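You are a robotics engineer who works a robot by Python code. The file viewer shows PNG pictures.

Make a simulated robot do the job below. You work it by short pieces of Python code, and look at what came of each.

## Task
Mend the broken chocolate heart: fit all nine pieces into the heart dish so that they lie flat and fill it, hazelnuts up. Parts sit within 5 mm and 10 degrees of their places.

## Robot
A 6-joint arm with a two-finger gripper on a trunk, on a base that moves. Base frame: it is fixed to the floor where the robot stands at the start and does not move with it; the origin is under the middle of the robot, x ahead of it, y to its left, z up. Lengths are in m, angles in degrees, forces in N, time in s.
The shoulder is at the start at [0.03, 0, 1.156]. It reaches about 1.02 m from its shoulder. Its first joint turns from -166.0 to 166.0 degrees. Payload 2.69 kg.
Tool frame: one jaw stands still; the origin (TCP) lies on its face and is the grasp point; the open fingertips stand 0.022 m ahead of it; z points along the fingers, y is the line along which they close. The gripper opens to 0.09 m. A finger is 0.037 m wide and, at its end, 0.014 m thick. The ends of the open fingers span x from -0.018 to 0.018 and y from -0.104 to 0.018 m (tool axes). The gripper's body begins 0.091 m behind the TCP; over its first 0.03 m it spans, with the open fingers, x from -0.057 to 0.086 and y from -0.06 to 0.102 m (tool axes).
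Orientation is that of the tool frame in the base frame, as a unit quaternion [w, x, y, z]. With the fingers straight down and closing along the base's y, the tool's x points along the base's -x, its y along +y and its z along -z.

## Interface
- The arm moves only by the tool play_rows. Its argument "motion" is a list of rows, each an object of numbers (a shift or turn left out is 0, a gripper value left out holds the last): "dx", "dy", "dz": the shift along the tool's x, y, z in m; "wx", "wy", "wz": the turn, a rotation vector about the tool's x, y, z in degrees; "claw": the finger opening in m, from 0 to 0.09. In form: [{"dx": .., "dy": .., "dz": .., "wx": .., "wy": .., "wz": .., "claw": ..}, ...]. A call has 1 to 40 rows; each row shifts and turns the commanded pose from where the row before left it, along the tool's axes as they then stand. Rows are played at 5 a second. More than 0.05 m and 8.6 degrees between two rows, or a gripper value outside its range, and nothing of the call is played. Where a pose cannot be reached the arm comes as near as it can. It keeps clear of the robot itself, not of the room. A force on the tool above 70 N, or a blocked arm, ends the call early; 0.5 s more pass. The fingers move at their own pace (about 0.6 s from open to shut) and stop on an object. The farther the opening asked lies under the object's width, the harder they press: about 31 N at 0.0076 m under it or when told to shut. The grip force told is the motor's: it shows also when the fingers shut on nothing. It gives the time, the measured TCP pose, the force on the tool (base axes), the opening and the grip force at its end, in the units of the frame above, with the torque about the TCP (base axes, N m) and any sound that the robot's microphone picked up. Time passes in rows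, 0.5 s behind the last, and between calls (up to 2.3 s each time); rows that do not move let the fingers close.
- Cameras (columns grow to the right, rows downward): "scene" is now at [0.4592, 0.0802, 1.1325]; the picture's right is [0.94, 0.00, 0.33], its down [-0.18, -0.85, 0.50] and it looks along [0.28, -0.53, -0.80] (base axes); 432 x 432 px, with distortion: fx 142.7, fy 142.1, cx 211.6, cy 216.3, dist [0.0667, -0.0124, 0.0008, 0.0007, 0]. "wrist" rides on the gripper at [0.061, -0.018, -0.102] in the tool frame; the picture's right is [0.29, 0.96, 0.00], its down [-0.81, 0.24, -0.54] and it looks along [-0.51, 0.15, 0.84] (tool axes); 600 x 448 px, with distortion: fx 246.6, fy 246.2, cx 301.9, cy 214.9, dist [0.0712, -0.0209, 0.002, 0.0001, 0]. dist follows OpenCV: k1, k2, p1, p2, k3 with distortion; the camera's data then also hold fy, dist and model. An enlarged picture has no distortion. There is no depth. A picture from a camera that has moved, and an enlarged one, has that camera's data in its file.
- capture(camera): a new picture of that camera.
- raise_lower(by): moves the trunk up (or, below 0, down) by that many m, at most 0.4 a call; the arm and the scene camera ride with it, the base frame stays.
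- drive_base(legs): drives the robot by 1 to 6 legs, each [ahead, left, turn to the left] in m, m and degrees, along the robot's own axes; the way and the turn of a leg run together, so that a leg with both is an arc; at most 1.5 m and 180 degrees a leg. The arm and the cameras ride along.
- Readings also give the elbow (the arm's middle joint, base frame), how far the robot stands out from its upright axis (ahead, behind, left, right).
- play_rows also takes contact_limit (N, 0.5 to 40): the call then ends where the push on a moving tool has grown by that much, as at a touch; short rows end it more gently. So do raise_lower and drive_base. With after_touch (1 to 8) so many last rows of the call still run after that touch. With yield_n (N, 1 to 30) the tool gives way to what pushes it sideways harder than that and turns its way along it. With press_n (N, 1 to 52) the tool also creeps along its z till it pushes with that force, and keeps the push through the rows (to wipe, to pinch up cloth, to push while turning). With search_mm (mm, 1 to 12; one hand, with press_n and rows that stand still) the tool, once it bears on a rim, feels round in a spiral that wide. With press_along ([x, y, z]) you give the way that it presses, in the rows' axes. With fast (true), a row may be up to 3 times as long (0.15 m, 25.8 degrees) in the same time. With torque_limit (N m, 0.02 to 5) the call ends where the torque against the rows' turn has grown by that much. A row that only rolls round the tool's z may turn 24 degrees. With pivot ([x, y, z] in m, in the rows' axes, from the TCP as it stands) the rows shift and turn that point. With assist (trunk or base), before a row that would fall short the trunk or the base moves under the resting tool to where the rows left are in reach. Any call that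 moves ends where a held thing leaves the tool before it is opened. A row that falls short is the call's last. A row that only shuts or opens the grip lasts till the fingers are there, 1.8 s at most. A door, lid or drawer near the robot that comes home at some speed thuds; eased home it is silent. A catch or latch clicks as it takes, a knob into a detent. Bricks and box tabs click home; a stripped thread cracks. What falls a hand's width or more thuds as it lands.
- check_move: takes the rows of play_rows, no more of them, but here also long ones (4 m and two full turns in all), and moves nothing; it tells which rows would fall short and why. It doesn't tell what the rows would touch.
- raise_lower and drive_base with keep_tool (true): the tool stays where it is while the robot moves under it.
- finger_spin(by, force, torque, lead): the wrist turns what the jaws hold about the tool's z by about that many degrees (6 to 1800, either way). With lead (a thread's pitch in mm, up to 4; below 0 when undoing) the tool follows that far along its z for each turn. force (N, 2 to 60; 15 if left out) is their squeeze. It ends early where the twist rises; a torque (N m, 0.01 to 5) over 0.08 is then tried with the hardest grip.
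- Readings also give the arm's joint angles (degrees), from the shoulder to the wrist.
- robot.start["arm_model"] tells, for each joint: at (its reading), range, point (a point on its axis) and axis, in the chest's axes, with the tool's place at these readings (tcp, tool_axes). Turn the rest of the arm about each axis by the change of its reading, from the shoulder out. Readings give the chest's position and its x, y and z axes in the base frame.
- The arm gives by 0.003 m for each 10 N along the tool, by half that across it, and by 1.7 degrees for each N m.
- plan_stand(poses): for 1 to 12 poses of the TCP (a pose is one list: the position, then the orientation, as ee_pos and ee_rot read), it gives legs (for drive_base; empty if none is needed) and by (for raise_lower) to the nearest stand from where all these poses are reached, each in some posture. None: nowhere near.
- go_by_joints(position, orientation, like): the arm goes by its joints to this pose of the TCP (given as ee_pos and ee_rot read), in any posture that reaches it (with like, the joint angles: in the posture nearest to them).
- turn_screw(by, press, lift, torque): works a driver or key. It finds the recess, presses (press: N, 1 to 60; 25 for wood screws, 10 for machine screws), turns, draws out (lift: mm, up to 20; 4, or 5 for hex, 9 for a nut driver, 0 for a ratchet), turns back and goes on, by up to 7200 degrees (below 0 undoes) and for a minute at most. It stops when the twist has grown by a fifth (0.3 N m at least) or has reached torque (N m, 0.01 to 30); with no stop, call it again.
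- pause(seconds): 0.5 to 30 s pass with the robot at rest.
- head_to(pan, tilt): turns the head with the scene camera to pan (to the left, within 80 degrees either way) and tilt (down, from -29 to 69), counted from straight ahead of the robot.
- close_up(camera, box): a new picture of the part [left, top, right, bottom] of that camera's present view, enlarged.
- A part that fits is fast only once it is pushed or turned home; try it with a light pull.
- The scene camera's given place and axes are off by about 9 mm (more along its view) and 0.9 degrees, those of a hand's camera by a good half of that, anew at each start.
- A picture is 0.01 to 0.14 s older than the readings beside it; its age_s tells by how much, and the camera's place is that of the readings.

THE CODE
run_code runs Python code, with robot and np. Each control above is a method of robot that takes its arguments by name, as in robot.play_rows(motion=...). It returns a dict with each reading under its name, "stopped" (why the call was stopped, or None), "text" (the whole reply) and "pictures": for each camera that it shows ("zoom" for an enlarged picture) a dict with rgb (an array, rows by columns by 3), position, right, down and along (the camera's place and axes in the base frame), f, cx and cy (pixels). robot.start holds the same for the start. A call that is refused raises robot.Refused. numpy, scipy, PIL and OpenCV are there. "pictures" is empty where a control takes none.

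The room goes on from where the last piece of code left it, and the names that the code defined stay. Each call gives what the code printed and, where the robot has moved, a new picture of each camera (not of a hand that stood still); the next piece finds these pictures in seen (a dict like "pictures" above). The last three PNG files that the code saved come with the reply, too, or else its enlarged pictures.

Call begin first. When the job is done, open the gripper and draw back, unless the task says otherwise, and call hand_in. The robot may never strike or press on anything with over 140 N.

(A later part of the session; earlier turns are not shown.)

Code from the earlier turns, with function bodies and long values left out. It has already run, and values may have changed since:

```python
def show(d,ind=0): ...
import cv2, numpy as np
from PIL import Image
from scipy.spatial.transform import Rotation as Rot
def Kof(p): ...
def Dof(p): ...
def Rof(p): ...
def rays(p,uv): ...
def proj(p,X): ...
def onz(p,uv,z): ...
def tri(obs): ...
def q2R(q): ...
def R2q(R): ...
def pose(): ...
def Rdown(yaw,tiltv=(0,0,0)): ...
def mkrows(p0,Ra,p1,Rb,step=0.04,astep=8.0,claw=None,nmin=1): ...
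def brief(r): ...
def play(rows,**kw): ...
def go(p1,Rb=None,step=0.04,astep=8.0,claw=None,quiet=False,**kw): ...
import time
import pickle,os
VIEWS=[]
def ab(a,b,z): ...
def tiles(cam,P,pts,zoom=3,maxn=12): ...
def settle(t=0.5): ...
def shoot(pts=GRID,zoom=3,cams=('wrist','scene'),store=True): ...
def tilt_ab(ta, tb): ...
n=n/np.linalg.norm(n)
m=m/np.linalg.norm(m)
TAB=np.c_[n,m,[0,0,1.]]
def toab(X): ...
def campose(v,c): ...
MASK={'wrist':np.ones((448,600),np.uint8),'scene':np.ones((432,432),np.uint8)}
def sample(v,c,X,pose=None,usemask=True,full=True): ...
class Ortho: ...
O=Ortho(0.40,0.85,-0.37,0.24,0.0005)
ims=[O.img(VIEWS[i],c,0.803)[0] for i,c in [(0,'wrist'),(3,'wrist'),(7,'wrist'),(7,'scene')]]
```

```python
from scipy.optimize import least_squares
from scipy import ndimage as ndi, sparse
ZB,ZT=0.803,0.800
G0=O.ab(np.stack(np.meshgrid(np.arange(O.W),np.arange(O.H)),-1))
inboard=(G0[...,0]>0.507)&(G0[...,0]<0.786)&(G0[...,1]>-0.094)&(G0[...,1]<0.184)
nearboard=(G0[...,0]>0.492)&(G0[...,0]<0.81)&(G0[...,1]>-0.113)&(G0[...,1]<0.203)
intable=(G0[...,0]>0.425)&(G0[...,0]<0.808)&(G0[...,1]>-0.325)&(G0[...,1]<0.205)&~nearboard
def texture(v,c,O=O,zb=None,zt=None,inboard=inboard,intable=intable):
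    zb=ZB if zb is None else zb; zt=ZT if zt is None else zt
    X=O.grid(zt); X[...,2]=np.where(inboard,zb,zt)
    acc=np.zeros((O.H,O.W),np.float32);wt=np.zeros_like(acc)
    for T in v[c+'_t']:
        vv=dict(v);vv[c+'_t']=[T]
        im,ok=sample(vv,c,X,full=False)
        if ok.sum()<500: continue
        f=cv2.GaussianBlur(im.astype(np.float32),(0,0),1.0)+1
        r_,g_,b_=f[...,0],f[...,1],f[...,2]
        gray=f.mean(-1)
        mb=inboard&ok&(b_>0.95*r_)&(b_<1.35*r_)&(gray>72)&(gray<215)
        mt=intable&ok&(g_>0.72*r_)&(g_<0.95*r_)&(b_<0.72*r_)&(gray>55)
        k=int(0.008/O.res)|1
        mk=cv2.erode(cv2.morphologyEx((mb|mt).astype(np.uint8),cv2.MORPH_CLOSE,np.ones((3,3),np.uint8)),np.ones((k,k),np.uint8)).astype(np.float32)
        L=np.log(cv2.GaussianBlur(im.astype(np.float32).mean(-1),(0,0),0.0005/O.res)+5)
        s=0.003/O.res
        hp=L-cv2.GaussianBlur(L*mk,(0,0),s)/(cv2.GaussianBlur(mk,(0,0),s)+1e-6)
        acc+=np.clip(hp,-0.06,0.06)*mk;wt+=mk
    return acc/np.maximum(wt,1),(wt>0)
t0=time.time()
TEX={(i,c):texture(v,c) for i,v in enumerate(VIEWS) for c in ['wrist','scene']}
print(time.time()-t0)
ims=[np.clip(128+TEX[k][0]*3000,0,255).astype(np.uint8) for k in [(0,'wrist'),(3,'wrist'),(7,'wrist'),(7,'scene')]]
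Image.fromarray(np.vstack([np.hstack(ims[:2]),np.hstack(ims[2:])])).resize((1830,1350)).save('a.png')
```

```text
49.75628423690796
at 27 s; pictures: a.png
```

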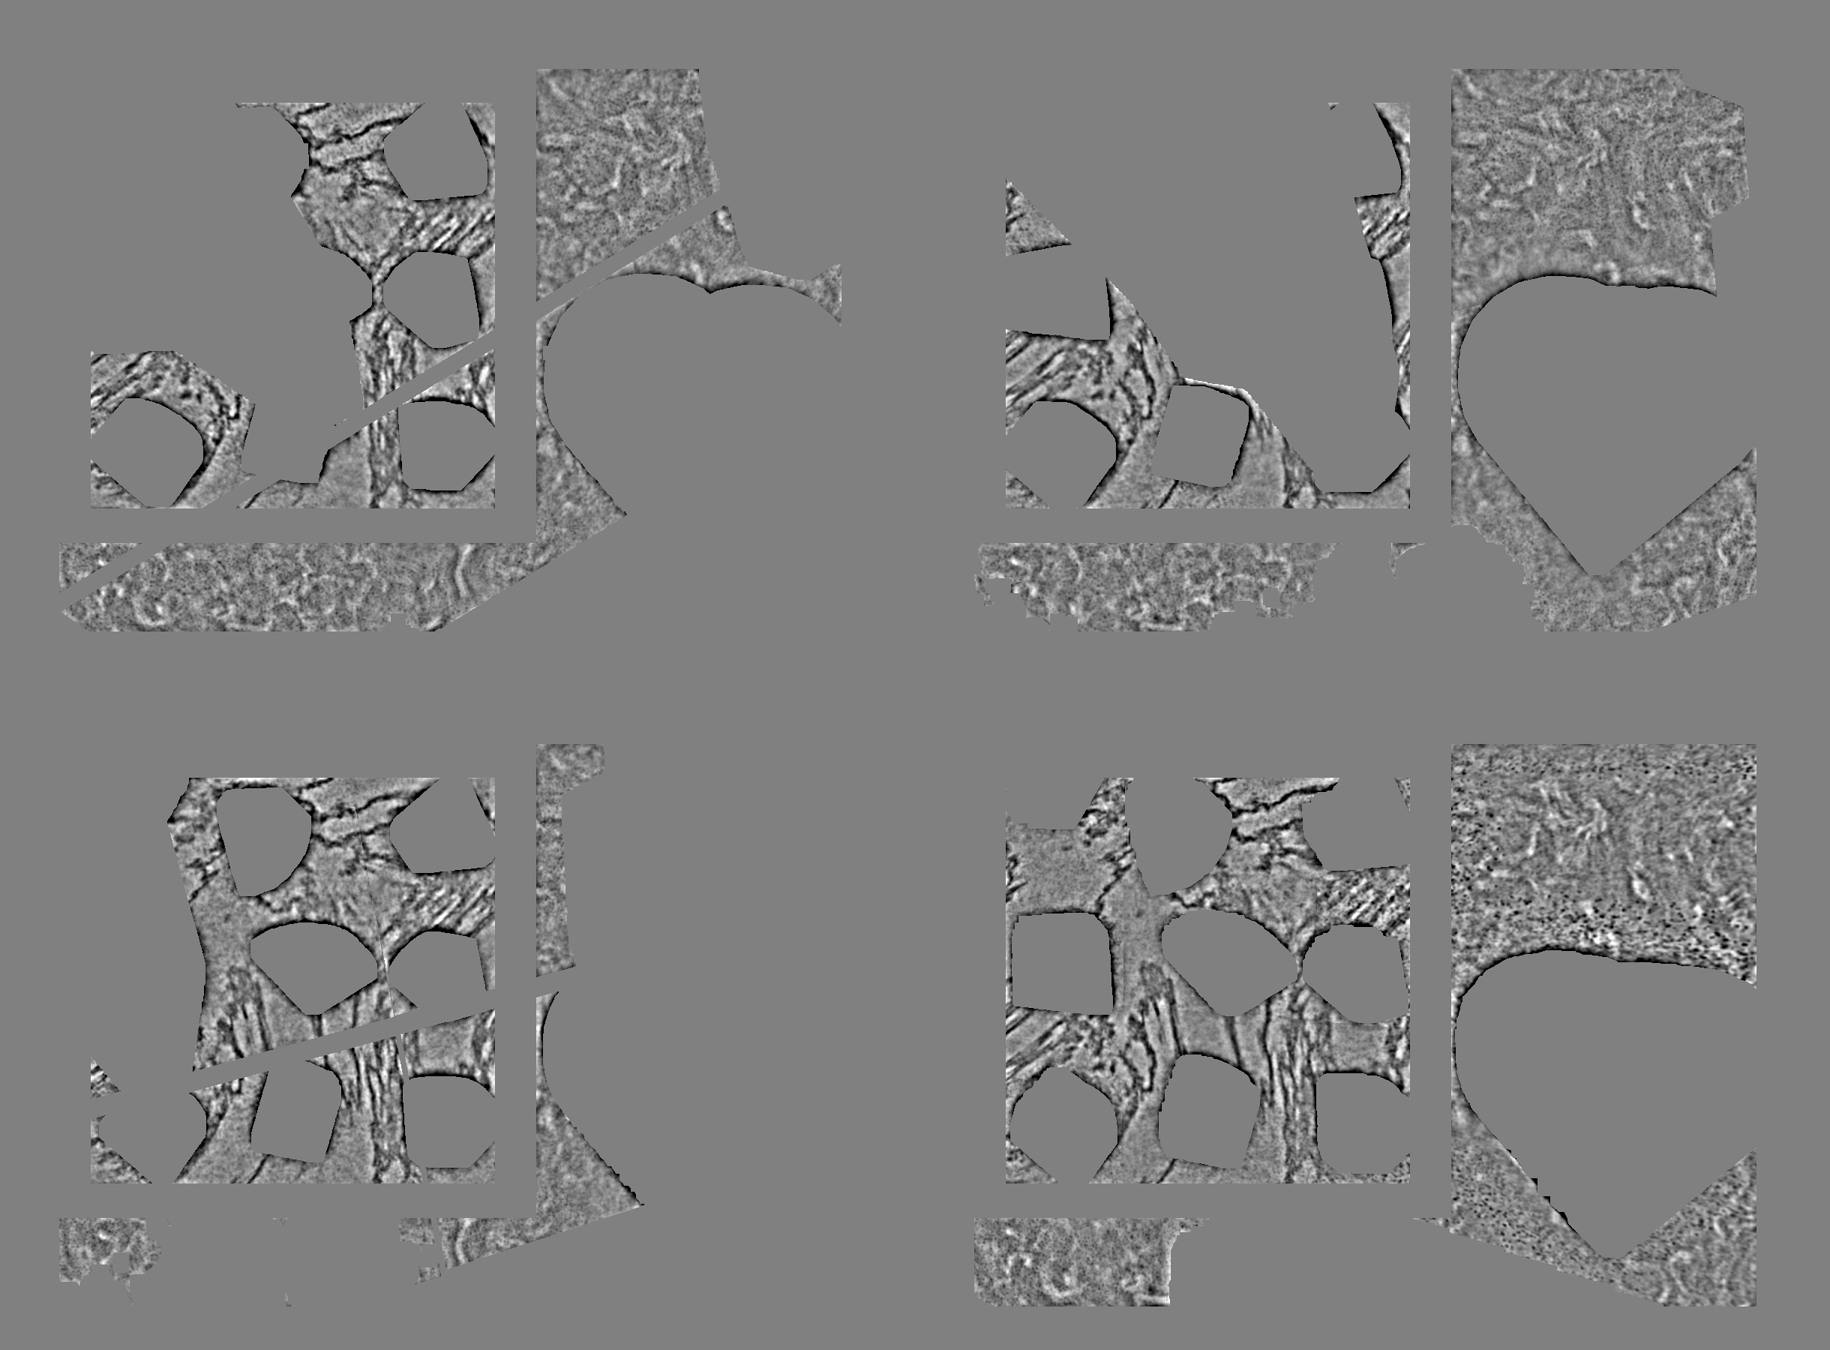

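```python
def clean(t):
    mk=cv2.erode(t[1].astype(np.uint8),np.ones((11,11),np.uint8))>0
    return (cv2.GaussianBlur(t[0],(0,0),0.7)*mk).astype(np.float32),mk.astype(np.float32)
def match(ref,tgt,u,w,h,S_):
    A=ref[0][w-h:w+h+1,u-h:u+h+1];Am=ref[1][w-h:w+h+1,u-h:u+h+1]
    if w-h-S_<0 or u-h-S_<0: return None
    B=tgt[0][w-h-S_:w+h+S_+1,u-h-S_:u+h+S_+1];Bm=tgt[1][w-h-S_:w+h+S_+1,u-h-S_:u+h+S_+1]
    if B.shape!=(2*(h+S_)+1,)*2 or Bm[S_:-S_,S_:-S_].mean()<0.3: return None
    cc=lambda x,y:cv2.matchTemplate(x,y,cv2.TM_CCORR)
    N=cc(Bm,Am);ncc=cc(B,A)/np.sqrt(np.maximum(cc(B*B,Am)*cc(Bm,A*A),1e-10))
    ncc[N<0.25*A.size]=0
    j,i=np.unravel_index(ncc.argmax(),ncc.shape)
    if not(0<i<2*S_ and 0<j<2*S_) or ncc[j,i]<0.6: return None
    s=ncc[j-1:j+2,i-1:i+2].astype(float)
    if s.min()<=0: return None
    g=np.array([s[1,2]-s[1,0],s[2,1]-s[0,1]])/2
    Hh=np.array([[s[1,2]+s[1,0]-2*s[1,1],(s[2,2]+s[0,0]-s[0,2]-s[2,0])/4],[0,s[2,1]+s[0,1]-2*s[1,1]]]);Hh[1,0]=Hh[0,1]
    if np.linalg.eigvalsh(Hh).max()>-0.008: return None
    d=-np.linalg.solve(Hh,g)
    if np.abs(d).max()>1: return None
    return np.array([i-S_+d[0],j-S_+d[1]]),ncc[j,i]
def camdir(v,c,X):
    o,R=campose(v,c);d=(X-o)@R;return d/np.linalg.norm(d)
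def gather(S_):
    T={k:clean(t) for k,t in TEX.items()};obs=[];pts=[]
    h=30
    for w in range(70,O.H-60,40):
        for u in range(70,O.W-60,40):
            if not(inboard[w,u] or intable[w,u]): continue
            pl=int(inboard[w,u]);z=ZB if pl else ZT;X=O.X([u,w],z)
            same=(inboard if pl else intable)
            if (intable if pl else inboard)[w-h:w+h+1,u-h:u+h+1].any(): continue
            sc={k:t[1][w-h:w+h+1,u-h:u+h+1].mean() for k,t in T.items()}
            ks=[k for k in sc if sc[k]>0.4]
            if len(ks)<2: continue
            ref=max(ks,key=lambda k:sc[k]*VIEWS[k[0]][k[1]]['f']/np.linalg.norm(campose(VIEWS[k[0]],k[1])[0]-X))
            o=[(ref,camdir(VIEWS[ref[0]],ref[1],X))]
            for k in sc:
                if k==ref or sc[k]<0.3: continue
                r=match(T[ref],T[k],u,w,h,S_)
                if r is not None: o.append((k,camdir(VIEWS[k[0]],k[1],O.X(np.array([u,w])+r[0],z))))
            if len(o)>=2:
                for k,d in o: obs.append((len(pts),k[0],k[1]=='scene',d))
                pts.append(pl)
    return obs,np.array(pts)
obs,ppl=gather(24);print(len(obs),len(ppl))
from collections import Counter
print(sorted(Counter((o[1],o[2]) for o in obs).items()))
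# relative pose of the two cameras as given
for v in VIEWS:
    Rw=Rof(v['wrist']);print(Rw.T@(np.array(v['scene']['position'])-v['wrist']['position']),np.degrees(Rot.from_matrix(Rw.T@Rof(v['scene'])).as_rotvec()),np.degrees(Rot.from_matrix(v['R'].T@Rw).as_rotvec()))
```

```text
2136 239
[((0, False), 122), ((0, True), 120), ((1, False), 74), ((1, True), 100), ((2, False), 109), ((2, True), 58), ((3, False), 137), ((3, True), 124), ((4, False), 70), ((4, True), 34), ((5, False), 106), ((5, True), 89), ((6, False), 135), ((6, True), 119), ((7, False), 82), ((7, True), 147), ((8, False), 58), ((8, True), 54), ((9, False), 103), ((9, True), 133), ((10, False), 78), ((10, True), 84)]
[0.0441 0.0768 0.0889] [-17.8418 -44.87    96.4611] [-28.0148 -20.5937  71.2285]
[0.0462 0.0775 0.0884] [-17.8134 -44.8729  96.4263] [-27.8615 -20.7941  71.3171]
[0.045  0.0776 0.0892] [-17.8684 -44.8463  96.5633] [-27.8377 -20.5667  71.1702]
[0.0452 0.0769 0.0883] [-17.8567 -44.8247  96.5692] [-27.7618 -20.6903  71.1855]
[0.0453 0.0749 0.0892] [-17.7465 -44.8154  96.4734] [-27.8574 -20.7568  71.2191]
[0.0457 0.0767 0.087 ] [-17.8338 -44.8054  96.5314] [-27.7613 -20.75    71.198 ]
[0.0454 0.0784 0.0887] [-17.7805 -44.7725  96.5005] [-27.7473 -20.707   71.1799]
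[0.0448 0.0772 0.0888] [-17.8401 -44.911   96.6169] [-27.876  -20.5623  71.0284]
[0.0443 0.0771 0.0894] [-17.8368 -44.9209  96.5725] [-27.8749 -20.6296  71.1284]
[0.0441 0.0766 0.0898] [-17.8376 -44.8     96.4472] [-27.92   -20.6927  71.3253]
[0.0444 0.0764 0.0879] [-17.8565 -44.7419  96.4452] [-27.7479 -20.725   71.2593]
at 27 s; pictures: none, as the robot has not moved
```

```python
NOM={}
for c in ['wrist','scene']:
    NOM[c]=(np.mean([v['R'].T@(np.array(v[c]['position'])-v['p']) for v in VIEWS],0),Rot.from_matrix([v['R'].T@Rof(v[c]) for v in VIEWS]).mean().as_matrix())
print(NOM)
def prior(v):
    cs=[c for c in NOM if c in v]
    R=Rot.from_matrix([v['R']]+[Rof(v[c])@NOM[c][1].T for c in cs]).mean().as_matrix()
    p=np.mean([v['p']]+[np.array(v[c]['position'])-R@NOM[c][0] for c in cs],0)
    return p,R
def runBA(obs,ppl,sp=0.0006,sr=0.1,free_f=False):
    NV=len(VIEWS);PR=[prior(v) for v in VIEWS]
    pi=np.array([o[0] for o in obs]);vi=np.array([o[1] for o in obs]);ci=np.array([o[2] for o in obs],int);D=np.array([o[3] for o in obs])
    def unpack(x):
        M=[(NOM[c][0]+x[6*k:6*k+3],NOM[c][1]@Rot.from_rotvec(x[6*k+3:6*k+6]).as_matrix()) for k,c in enumerate(['wrist','scene'])]
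        T=[(PR[i][0]+x[16+6*i:19+6*i],Rot.from_rotvec(x[19+6*i:22+6*i]).as_matrix()@PR[i][1]) for i in range(NV)]
        return M,T,0.8+x[12],0.803+x[13]
    def geo(x):
        M,T,zt,zb=unpack(x)
        Os=np.array([[p+R@mm[0] for mm in M] for p,R in T]);Rs=np.array([[R@mm[1] for mm in M] for p,R in T])
        Dd=D.copy();Dd[:,2]*=1+x[14:16][ci]
        d=np.einsum('nij,nj->ni',Rs[vi,ci],Dd);o=Os[vi,ci];z=np.where(ppl[pi]==1,zb,zt)
        t=(z-o[:,2])/d[:,2];X=(o+d*t[:,None])[:,:2]
        w=1/np.where(ci==0,0.00015,0.0002)/np.maximum(t/0.3,0.8)*np.abs(d[:,2])**0.5
        mean=np.stack([np.bincount(pi,X[:,k]*w*w)/np.bincount(pi,w*w) for k in range(2)],1)
        return (X-mean[pi]),w
    def res(x):
        e,w=geo(x);e=e*w[:,None];nr=np.linalg.norm(e,axis=1);e=e*np.sqrt(np.log1p(nr**2/2)*2/np.maximum(nr**2,1e-12))[:,None]
        pr=x[16:].reshape(-1,6)/np.r_[[sp]*3,[np.radians(sr)]*3]
        return np.r_[e.ravel(),pr.ravel(),(x[:12].reshape(2,6)/np.r_[[0.008]*3,[0.02]*3]).ravel(),x[14:16]/(0.02 if free_f else 1e-6)]
    s=least_squares(res,np.zeros(16+6*NV),x_scale=0.001,max_nfev=80)
    e,w=geo(s.x);print('median err mm',np.median(np.linalg.norm(e,axis=1))*1e3,'cost',s.cost)
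    cov=np.sqrt(np.diag(np.linalg.inv(s.jac.T@s.jac)))
    print('mount w',s.x[:3]*1e3,np.degrees(s.x[3:6]),'+-',cov[:3]*1e3);print('mount s',s.x[6:9]*1e3,np.degrees(s.x[9:12]),'+-',cov[6:9]*1e3);print('z',0.8+s.x[12],0.803+s.x[13],cov[12],'f',s.x[14:16])
    print(np.round(s.x[16:].reshape(-1,6)*np.r_[[1e3]*3,[57.3]*3],2))
    return unpack(s.x)
M,T,zt,zb=runBA(obs,ppl,free_f=True)
M,T,zt,zb=runBA(obs,ppl)
```

```text
{'wrist': (array([ 0.0613, -0.0188, -0.1019]), array([[ 0.2878, -0.8085, -0.5133],
       [ 0.9577,  0.2428,  0.1546],
       [-0.0004, -0.5361,  0.8442]])), 'scene': (array([-0.0335,  0.0567, -0.0683]), array([[-0.9427,  0.177 , -0.2828],
       [-0.0005, -0.8484, -0.5294],
       [-0.3336, -0.4989,  0.7999]]))}
median err mm 0.15554597247179605 cost 895.8785030809121
mount w [-3.3767 -1.5709  0.4966] [ 0.0544 -0.3475  0.1838] +- [0.2686 0.2485 1.2942]
mount s [-1.1049 -6.0023  4.7728] [-0.3415  0.019  -0.1516] +- [0.2648 0.2707 1.2899]
z 0.7999184829577018 0.806789757991236 0.0013416568675428452 f [0.0004 0.0014]
[[-0.2  -0.21 -0.18  0.03 -0.02  0.02]
 [-0.05  0.36  0.06 -0.08 -0.05  0.01]
 [ 0.42 -0.07  0.12  0.04  0.04 -0.  ]
 [ 0.01  0.03  0.28 -0.01 -0.   -0.04]
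 [-0.    0.14 -0.48  0.02 -0.01  0.01]
 [-0.19  0.4   0.15 -0.03 -0.04 -0.01]
 [ 0.3  -0.48  0.21  0.    0.01  0.04]
 [-0.02 -0.1   0.04  0.04  0.01 -0.02]
 [-0.06 -0.08 -0.04  0.06 -0.03 -0.03]
 [-0.31  0.09 -0.29 -0.   -0.04 -0.01]
 [ 0.1  -0.09  0.12 -0.1  -0.06  0.02]]
median err mm 0.15820176169060748 cost 900.7543518923419
mount w [-3.4072 -1.5715  0.6556] [ 0.0499 -0.3477  0.1846] +- [0.2561 0.2478 1.2915]
mount s [-1.2261 -6.2215  5.0544] [-0.328   0.0145 -0.1472] +- [0.2625 0.2632 1.2876]
z 0.7997600915162272 0.806630103936319 0.0013417758662826666 f [0. 0.]
[[-0.19 -0.2  -0.18  0.02 -0.02  0.02]
 [-0.06  0.37  0.06 -0.07 -0.06  0.02]
 [ 0.42 -0.08  0.15  0.03  0.04 -0.01]
 [ 0.01  0.05  0.26 -0.01 -0.01 -0.04]
 [ 0.    0.13 -0.46  0.01 -0.    0.  ]
 [-0.19  0.4   0.14 -0.02 -0.05 -0.02]
 [ 0.3  -0.47  0.21  0.01  0.    0.04]
 [-0.03 -0.12  0.02  0.05 -0.   -0.02]
 [-0.07 -0.06 -0.04  0.06 -0.03 -0.03]
 [-0.31  0.08 -0.28 -0.02 -0.04 -0.01]
 [ 0.12 -0.1   0.12 -0.1  -0.06  0.02]]
at 27 s; pictures: none, as the robot has not moved
```

```python
def apply(M,T):
    global MOUNT
    MOUNT={'wrist':M[0],'scene':M[1]}
    for v,(p,R) in zip(VIEWS,T):
        v['T']=(p,R)
        for c in MOUNT: v[c+'_pose']=(p+R@MOUNT[c][0],R@MOUNT[c][1])
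apply(M,T);ZB,ZT=zb,zt
TEX={(i,c):texture(v,c) for i,v in enumerate(VIEWS) for c in ['wrist','scene']}
obs,ppl=gather(4);print(len(obs),len(ppl))
M,T,zt,zb=runBA(obs,ppl,sp=0.0004,sr=0.06)
apply(M,T);ZB,ZT=zb,zt
OB=Ortho(0.49,0.81,-0.11,0.20,0.0004)
ims=[OB.img(VIEWS[i],c,0.818)[0] for i,c in [(6,'wrist'),(1,'wrist'),(7,'wrist'),(7,'scene')]]
Image.fromarray(np.vstack([np.hstack(ims[:2]),np.hstack(ims[2:])])).save('a.png')
```

```text
2278 243
median err mm 0.15707484401908514 cost 903.6413646240533
mount w [-3.4081 -1.4643  0.7454] [ 0.0567 -0.3664  0.1852] +- [0.1753 0.1691 0.8814]
mount s [-1.1851 -6.1585  5.1938] [-0.3442  0.0203 -0.1532] +- [0.1781 0.1782 0.8783]
z 0.7997254658612262 0.8065537237292759 0.0009137264129995642 f [0. 0.]
[[-0.26 -0.2  -0.21  0.03 -0.03  0.02]
 [-0.03  0.31  0.06 -0.07 -0.05  0.02]
 [ 0.33 -0.11  0.19  0.04  0.03 -0.01]
 [-0.02  0.06  0.28 -0.02 -0.02 -0.04]
 [ 0.07  0.13 -0.41  0.01  0.01  0.03]
 [-0.15  0.36  0.21 -0.02 -0.04 -0.  ]
 [ 0.24 -0.46  0.21 -0.   -0.01  0.04]
 [ 0.03 -0.12 -0.06  0.04  0.   -0.03]
 [-0.11  0.07 -0.08  0.02 -0.04 -0.03]
 [-0.26  0.1  -0.26 -0.02 -0.02 -0.01]
 [ 0.16 -0.14  0.08 -0.08 -0.04  0.02]]
at 27 s; pictures: a.png
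```

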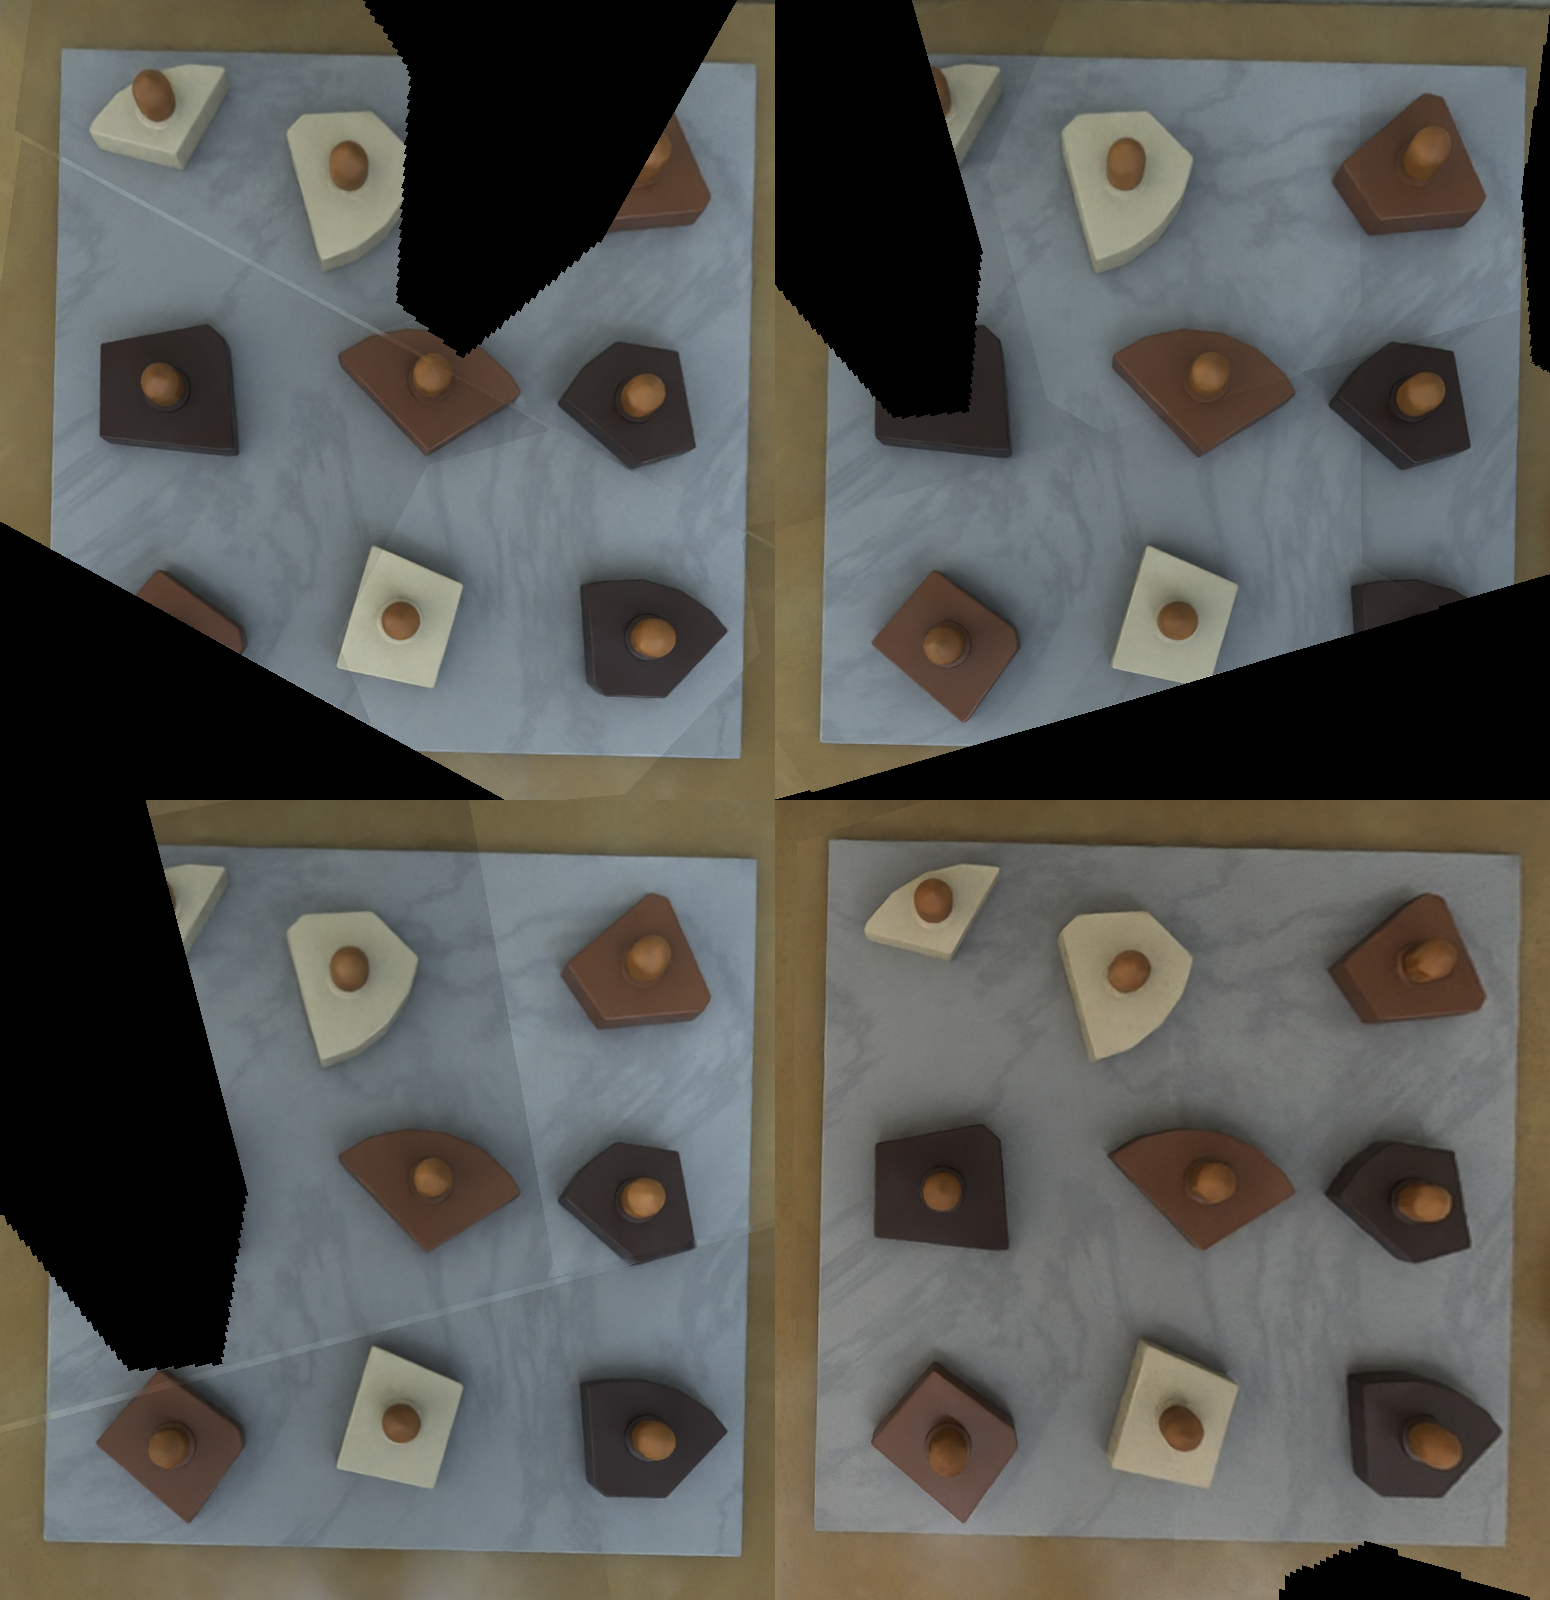

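```python
CEN=[OB.ab(p) for p in [(157,110),(350,175),(640,165),(167,390),(428,385),(632,402),(170,645),(400,620),(645,635)]]
NAMES=['W1','W2','M3','D4','M5','D6','M7','W8','D9']
def OP(c,r=0.05,res=0.0002): return Ortho(c[0]-r,c[0]+r,c[1]-r,c[1]+r,res)
def pviews(k,z,r=0.05):
    o=OP(CEN[k],r);X=o.grid(z);out=[]
    Xc=ab(CEN[k][0],CEN[k][1],z)
    for i,v in enumerate(VIEWS):
        for c in ['wrist','scene']:
            d=Xc-campose(v,c)[0];ang=np.degrees(np.arccos(-d[2]/np.linalg.norm(d)))
            if ang>48: continue
            im,ok=sample(v,c,X,full=False)
            if ok[100:-100,100:-100].mean()>0.7: out.append(dict(i=i,c=c,im=im,ok=ok,ang=ang,d=toab(d)))
    return o,out
PV=[pviews(k,0.817) for k in range(9)]
print([len(p[1]) for p in PV])
tilesim=[]
for o,L in PV:
    st=np.array([np.where(l['ok'][...,None],l['im'].astype(np.float32),np.nan) for l in L])
    ch=(st[...,0]-st[...,2])/(st[...,0]+st[...,2]+1)
    for j,l in enumerate(L): ch[j]-=(-0.085 if l['c']=='wrist' else -0.005)
    ch=np.array([cv2.GaussianBlur(x,(0,0),1) for x in ch])
    h=np.nanmin(ch,0);tilesim.append(np.clip(np.nan_to_num(h)*1500+40,0,255).astype(np.uint8))
Image.fromarray(np.vstack([np.hstack(tilesim[i:i+3]) for i in (0,3,6)])).save('a.png')
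best=[min(L,key=lambda l:l['ang']+100*(1-l['ok'][80:-80,80:-80].mean()))for o,L in PV];print([(l['i'],l['c'],round(l['ang'])) for l in best])
Image.fromarray(np.vstack([np.hstack([l['im'] for l in best[i:i+3]]) for i in (0,3,6)])).save('b.png')
```

```text
[8, 14, 12, 11, 16, 15, 10, 14, 13]
[(7, 'scene', 19), (6, 'scene', 14), (6, 'scene', 23), (7, 'scene', 4), (6, 'scene', 5), (5, 'scene', 3), (8, 'scene', 11), (6, 'wrist', 2), (0, 'wrist', 11)]
at 27 s; pictures: a.png, b.png
```

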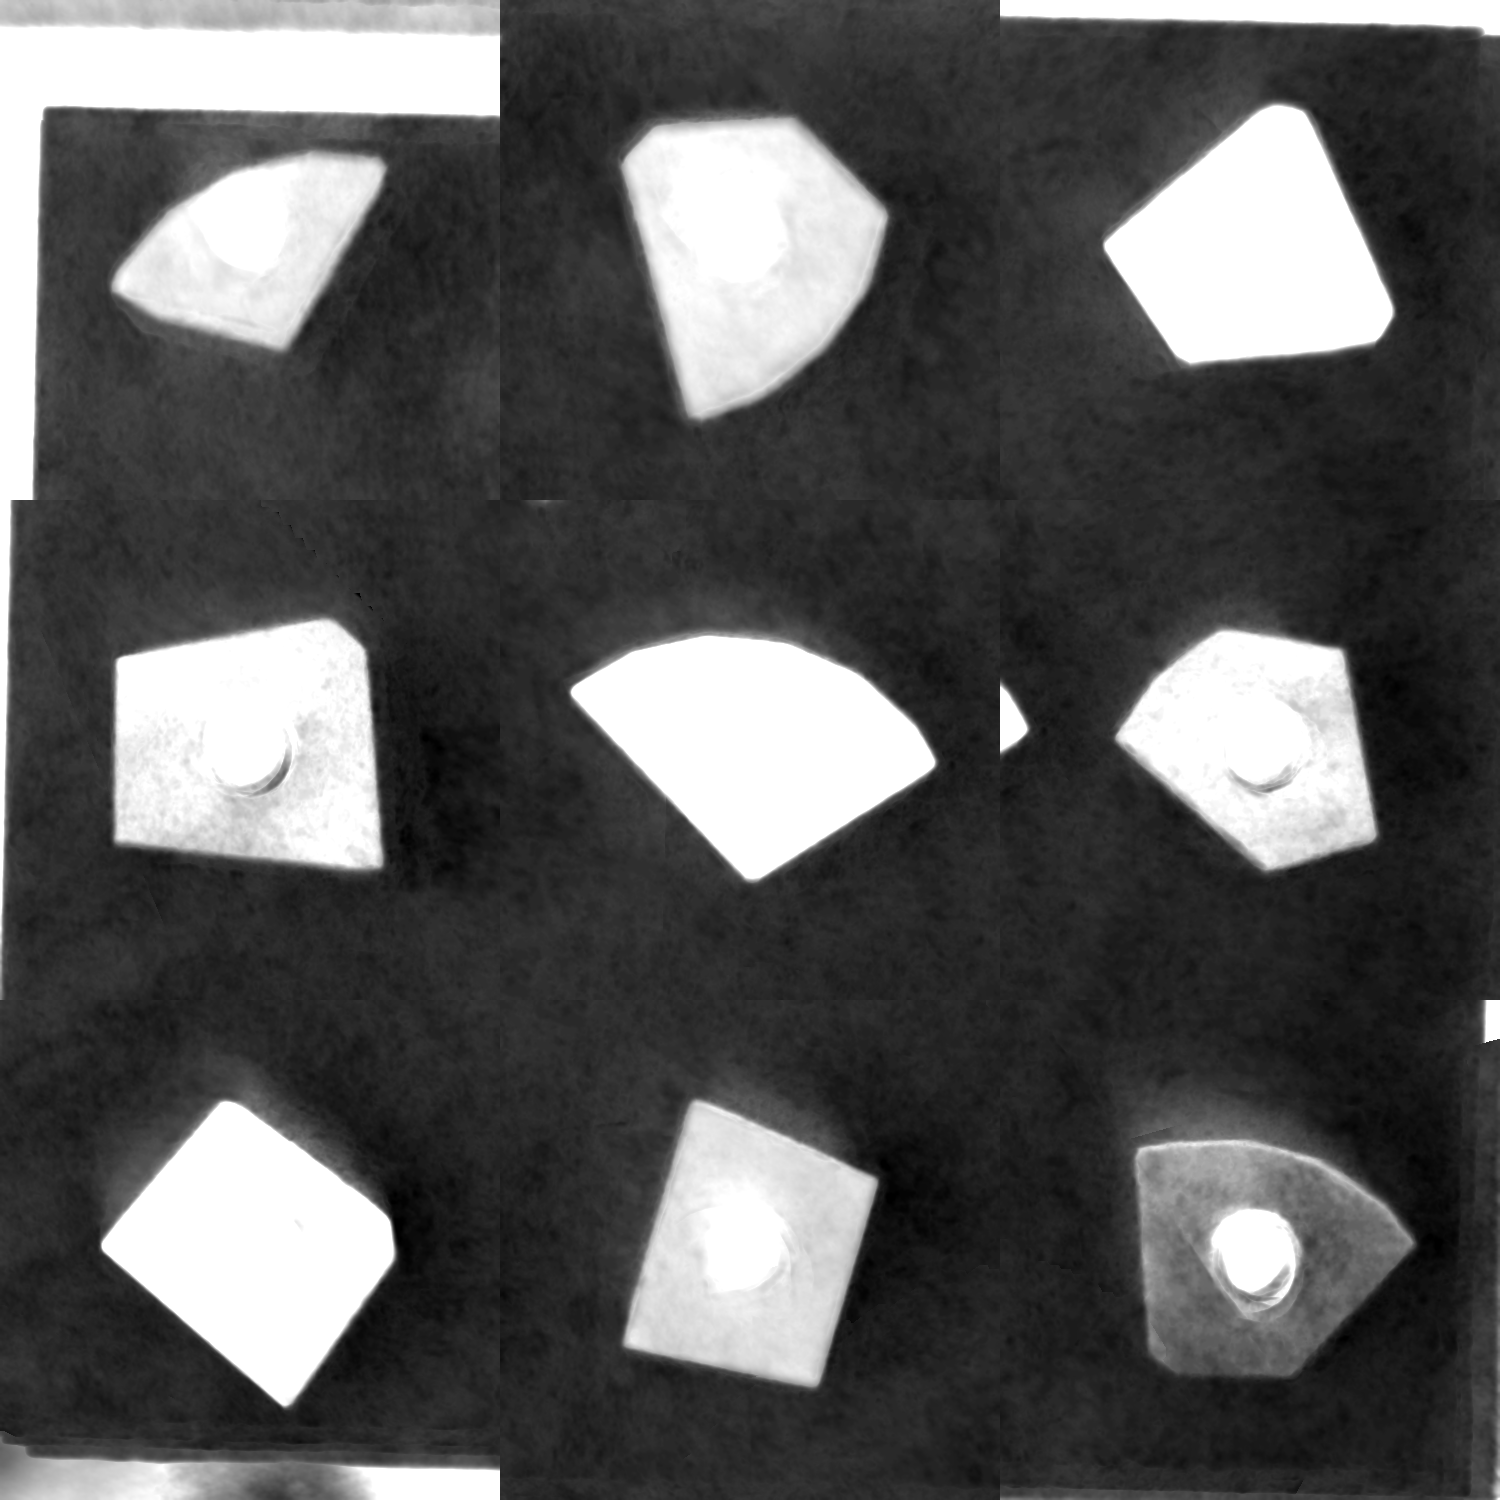

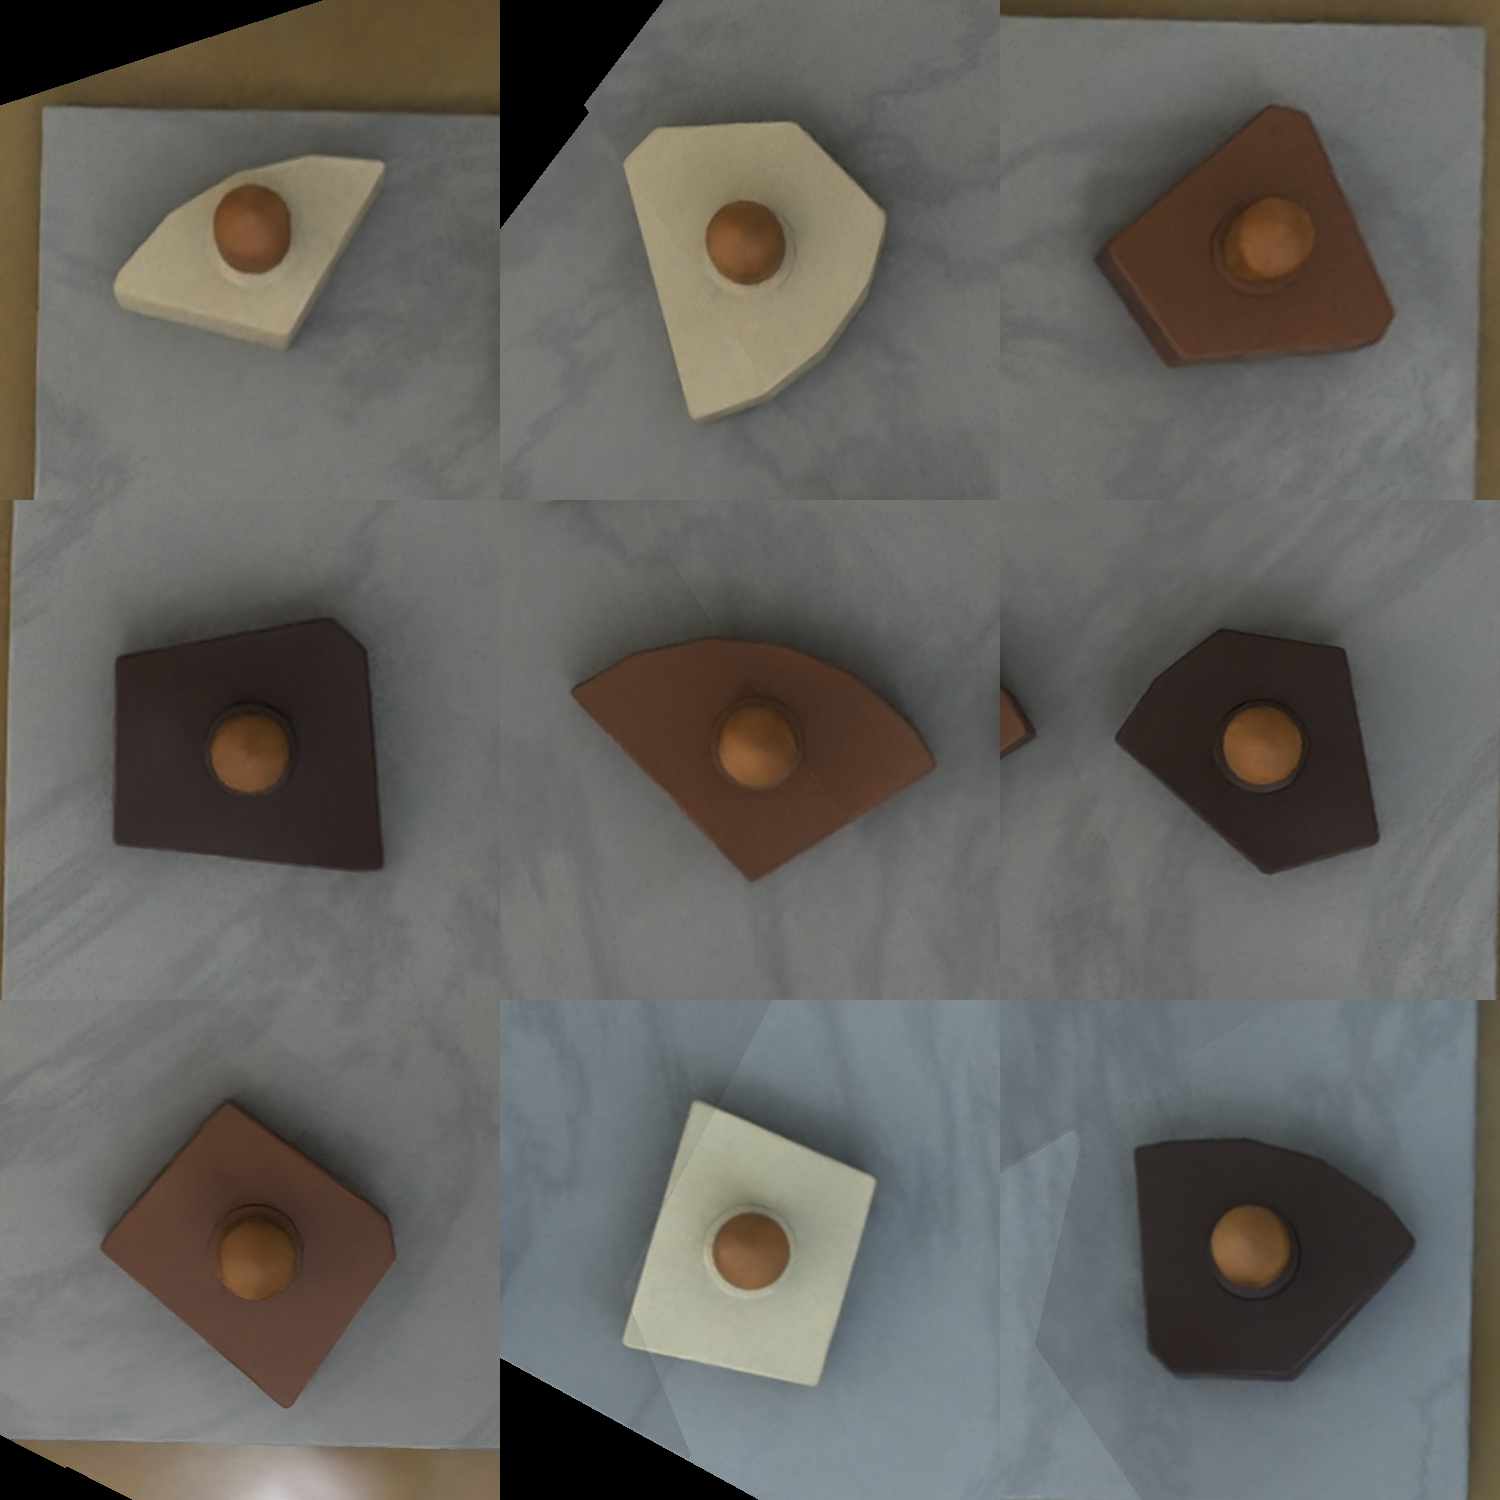

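```python
POLYPX=[[(112,289),(166,214),(236,171),(312,153),(387,159),(289,334)],
[(122,162),(155,127),(294,120),(388,214),(368,291),(324,352),(262,397),(193,421)],
[(104,244),(271,103),(307,111),(395,314),(378,342),(181,358)],
[(117,158),(332,117),(367,150),(384,371),(114,344)],
[(70,191),(134,152),(208,136),(287,144),(360,174),(415,226),(438,265),(251,383)],
[(115,238),(156,179),(221,128),(345,148),(379,340),(268,373)],
[(100,247),(228,98),(390,219),(396,257),(287,410)],
[(194,99),(378,180),(318,388),(122,344)],
[(135,150),(180,141),(247,139),(322,160),(385,202),(416,244),(292,375),(173,375),(148,352)]]
POLY=[PV[k][0].ab(POLYPX[k]) for k in range(9)]
OD=Ortho(0.46,0.68,-0.345,-0.115,0.0003)
ims=[OD.img(VIEWS[i],c,0.812)[0] for i,c in [(2,'wrist'),(3,'wrist'),(4,'wrist'),(9,'wrist'),(4,'scene'),(5,'scene')]]
Image.fromarray(np.vstack([np.hstack(ims[:2]),np.hstack(ims[2:4])])).save('a.png')
Image.fromarray(np.hstack(ims[4:])).save('b.png')
print([toab(campose(VIEWS[i],c)[0]) for i,c in [(2,'wrist'),(3,'wrist'),(4,'wrist'),(9,'wrist'),(4,'scene'),(5,'scene')]])
print([cv2.contourArea((p*1000).astype(np.float32)) for p in POLY],sum(cv2.contourArea((p*1000).astype(np.float32)) for p in POLY))
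```

```text
[array([ 0.5417, -0.2188,  1.0775]), array([ 0.5643, -0.1194,  1.1177]), array([ 0.5332, -0.1817,  1.0819]), array([ 0.6179, -0.2071,  1.1002]), array([ 0.6405, -0.2266,  1.0436]), array([ 0.6397, -0.0472,  1.0625])]
[1128.9798922729678, 2147.980530471774, 1847.0604216003558, 2284.339739379706, 2063.579042358324, 1695.1602651977446, 1943.8412316893227, 1886.3995218276978, 1995.899803924607] 16993.2404487225
at 27 s; pictures: a.png, b.png
```

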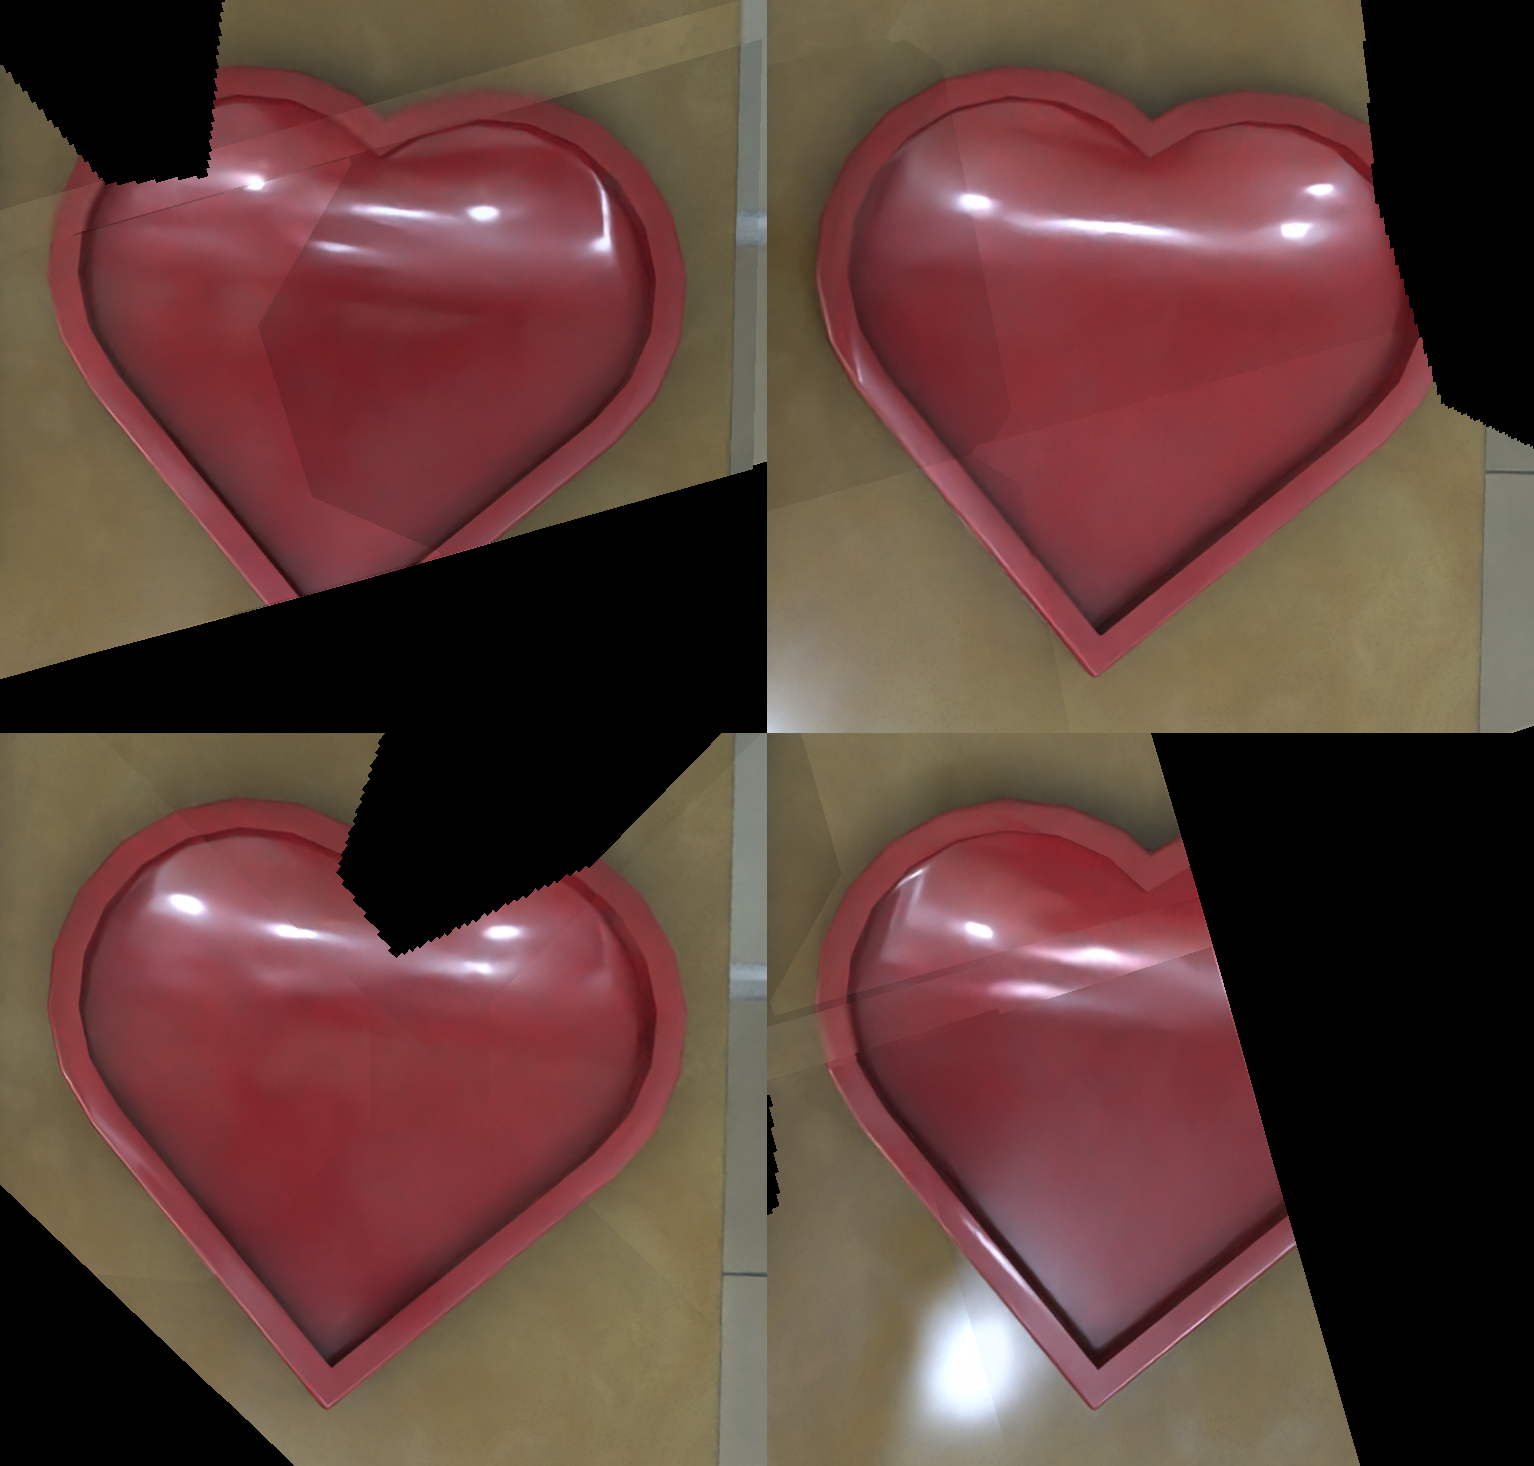

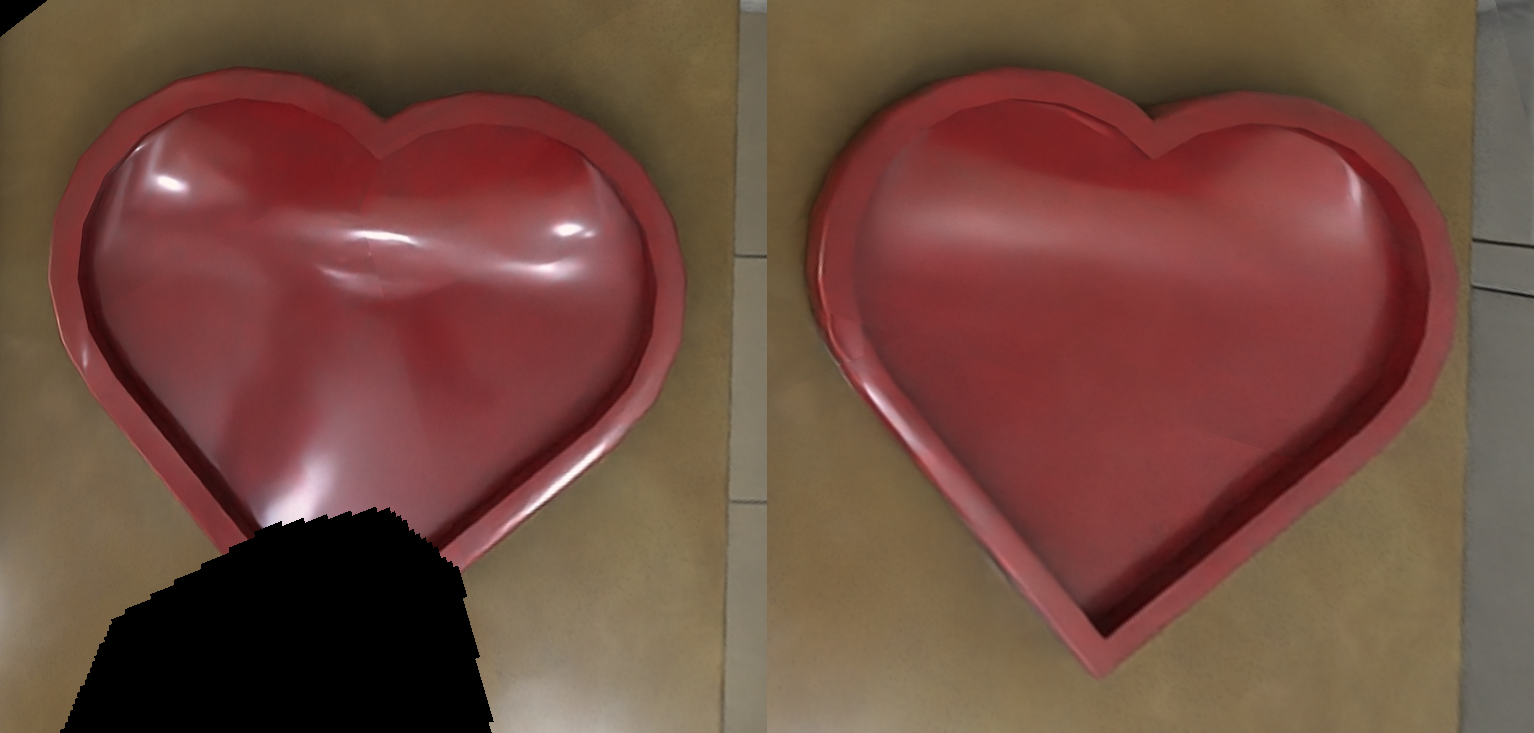

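```python
DV=[(0,'wrist'),(2,'wrist'),(3,'wrist'),(4,'wrist'),(9,'wrist'),(2,'scene'),(4,'scene'),(5,'scene'),(9,'scene'),(6,'wrist'),(5,'wrist')]
def gradmap(o,z,vs,sig=1.2):
    X=o.grid(z);acc=0;wt=0;L=[]
    for i,c in vs:
        im,ok=sample(VIEWS[i],c,X,full=False)
        f=cv2.GaussianBlur(np.log(im.astype(np.float32)+10),(0,0),sig)
        g=np.sqrt((cv2.Sobel(f,cv2.CV_32F,1,0)**2+cv2.Sobel(f,cv2.CV_32F,0,1)**2).sum(-1))
        ok=cv2.erode(ok.astype(np.uint8),np.ones((11,11),np.uint8))
        g=np.minimum(g,0.6)
        acc=acc+g*ok;wt=wt+ok.astype(float)
    return acc/np.maximum(wt,1)
for z in [0.810,0.811,0.812,0.813,0.814,0.815]:
    g=gradmap(OD,z,DV);print(z,(g[50:700,30:710]**2).mean())
OD2=Ortho(0.465,0.665,-0.327,-0.123,0.00015)
g=gradmap(OD2,0.8125,DV,1.8)
Image.fromarray(np.clip(g*900,0,255).astype(np.uint8)).save('a.png')
```

```text
0.81 0.029719346361102884
0.811 0.030077893855335318
0.812 0.030564695261452945
0.813 0.03104204421405193
0.814 0.03125866398864729
0.815 0.030909676782770665
at 27 s; pictures: a.png
```

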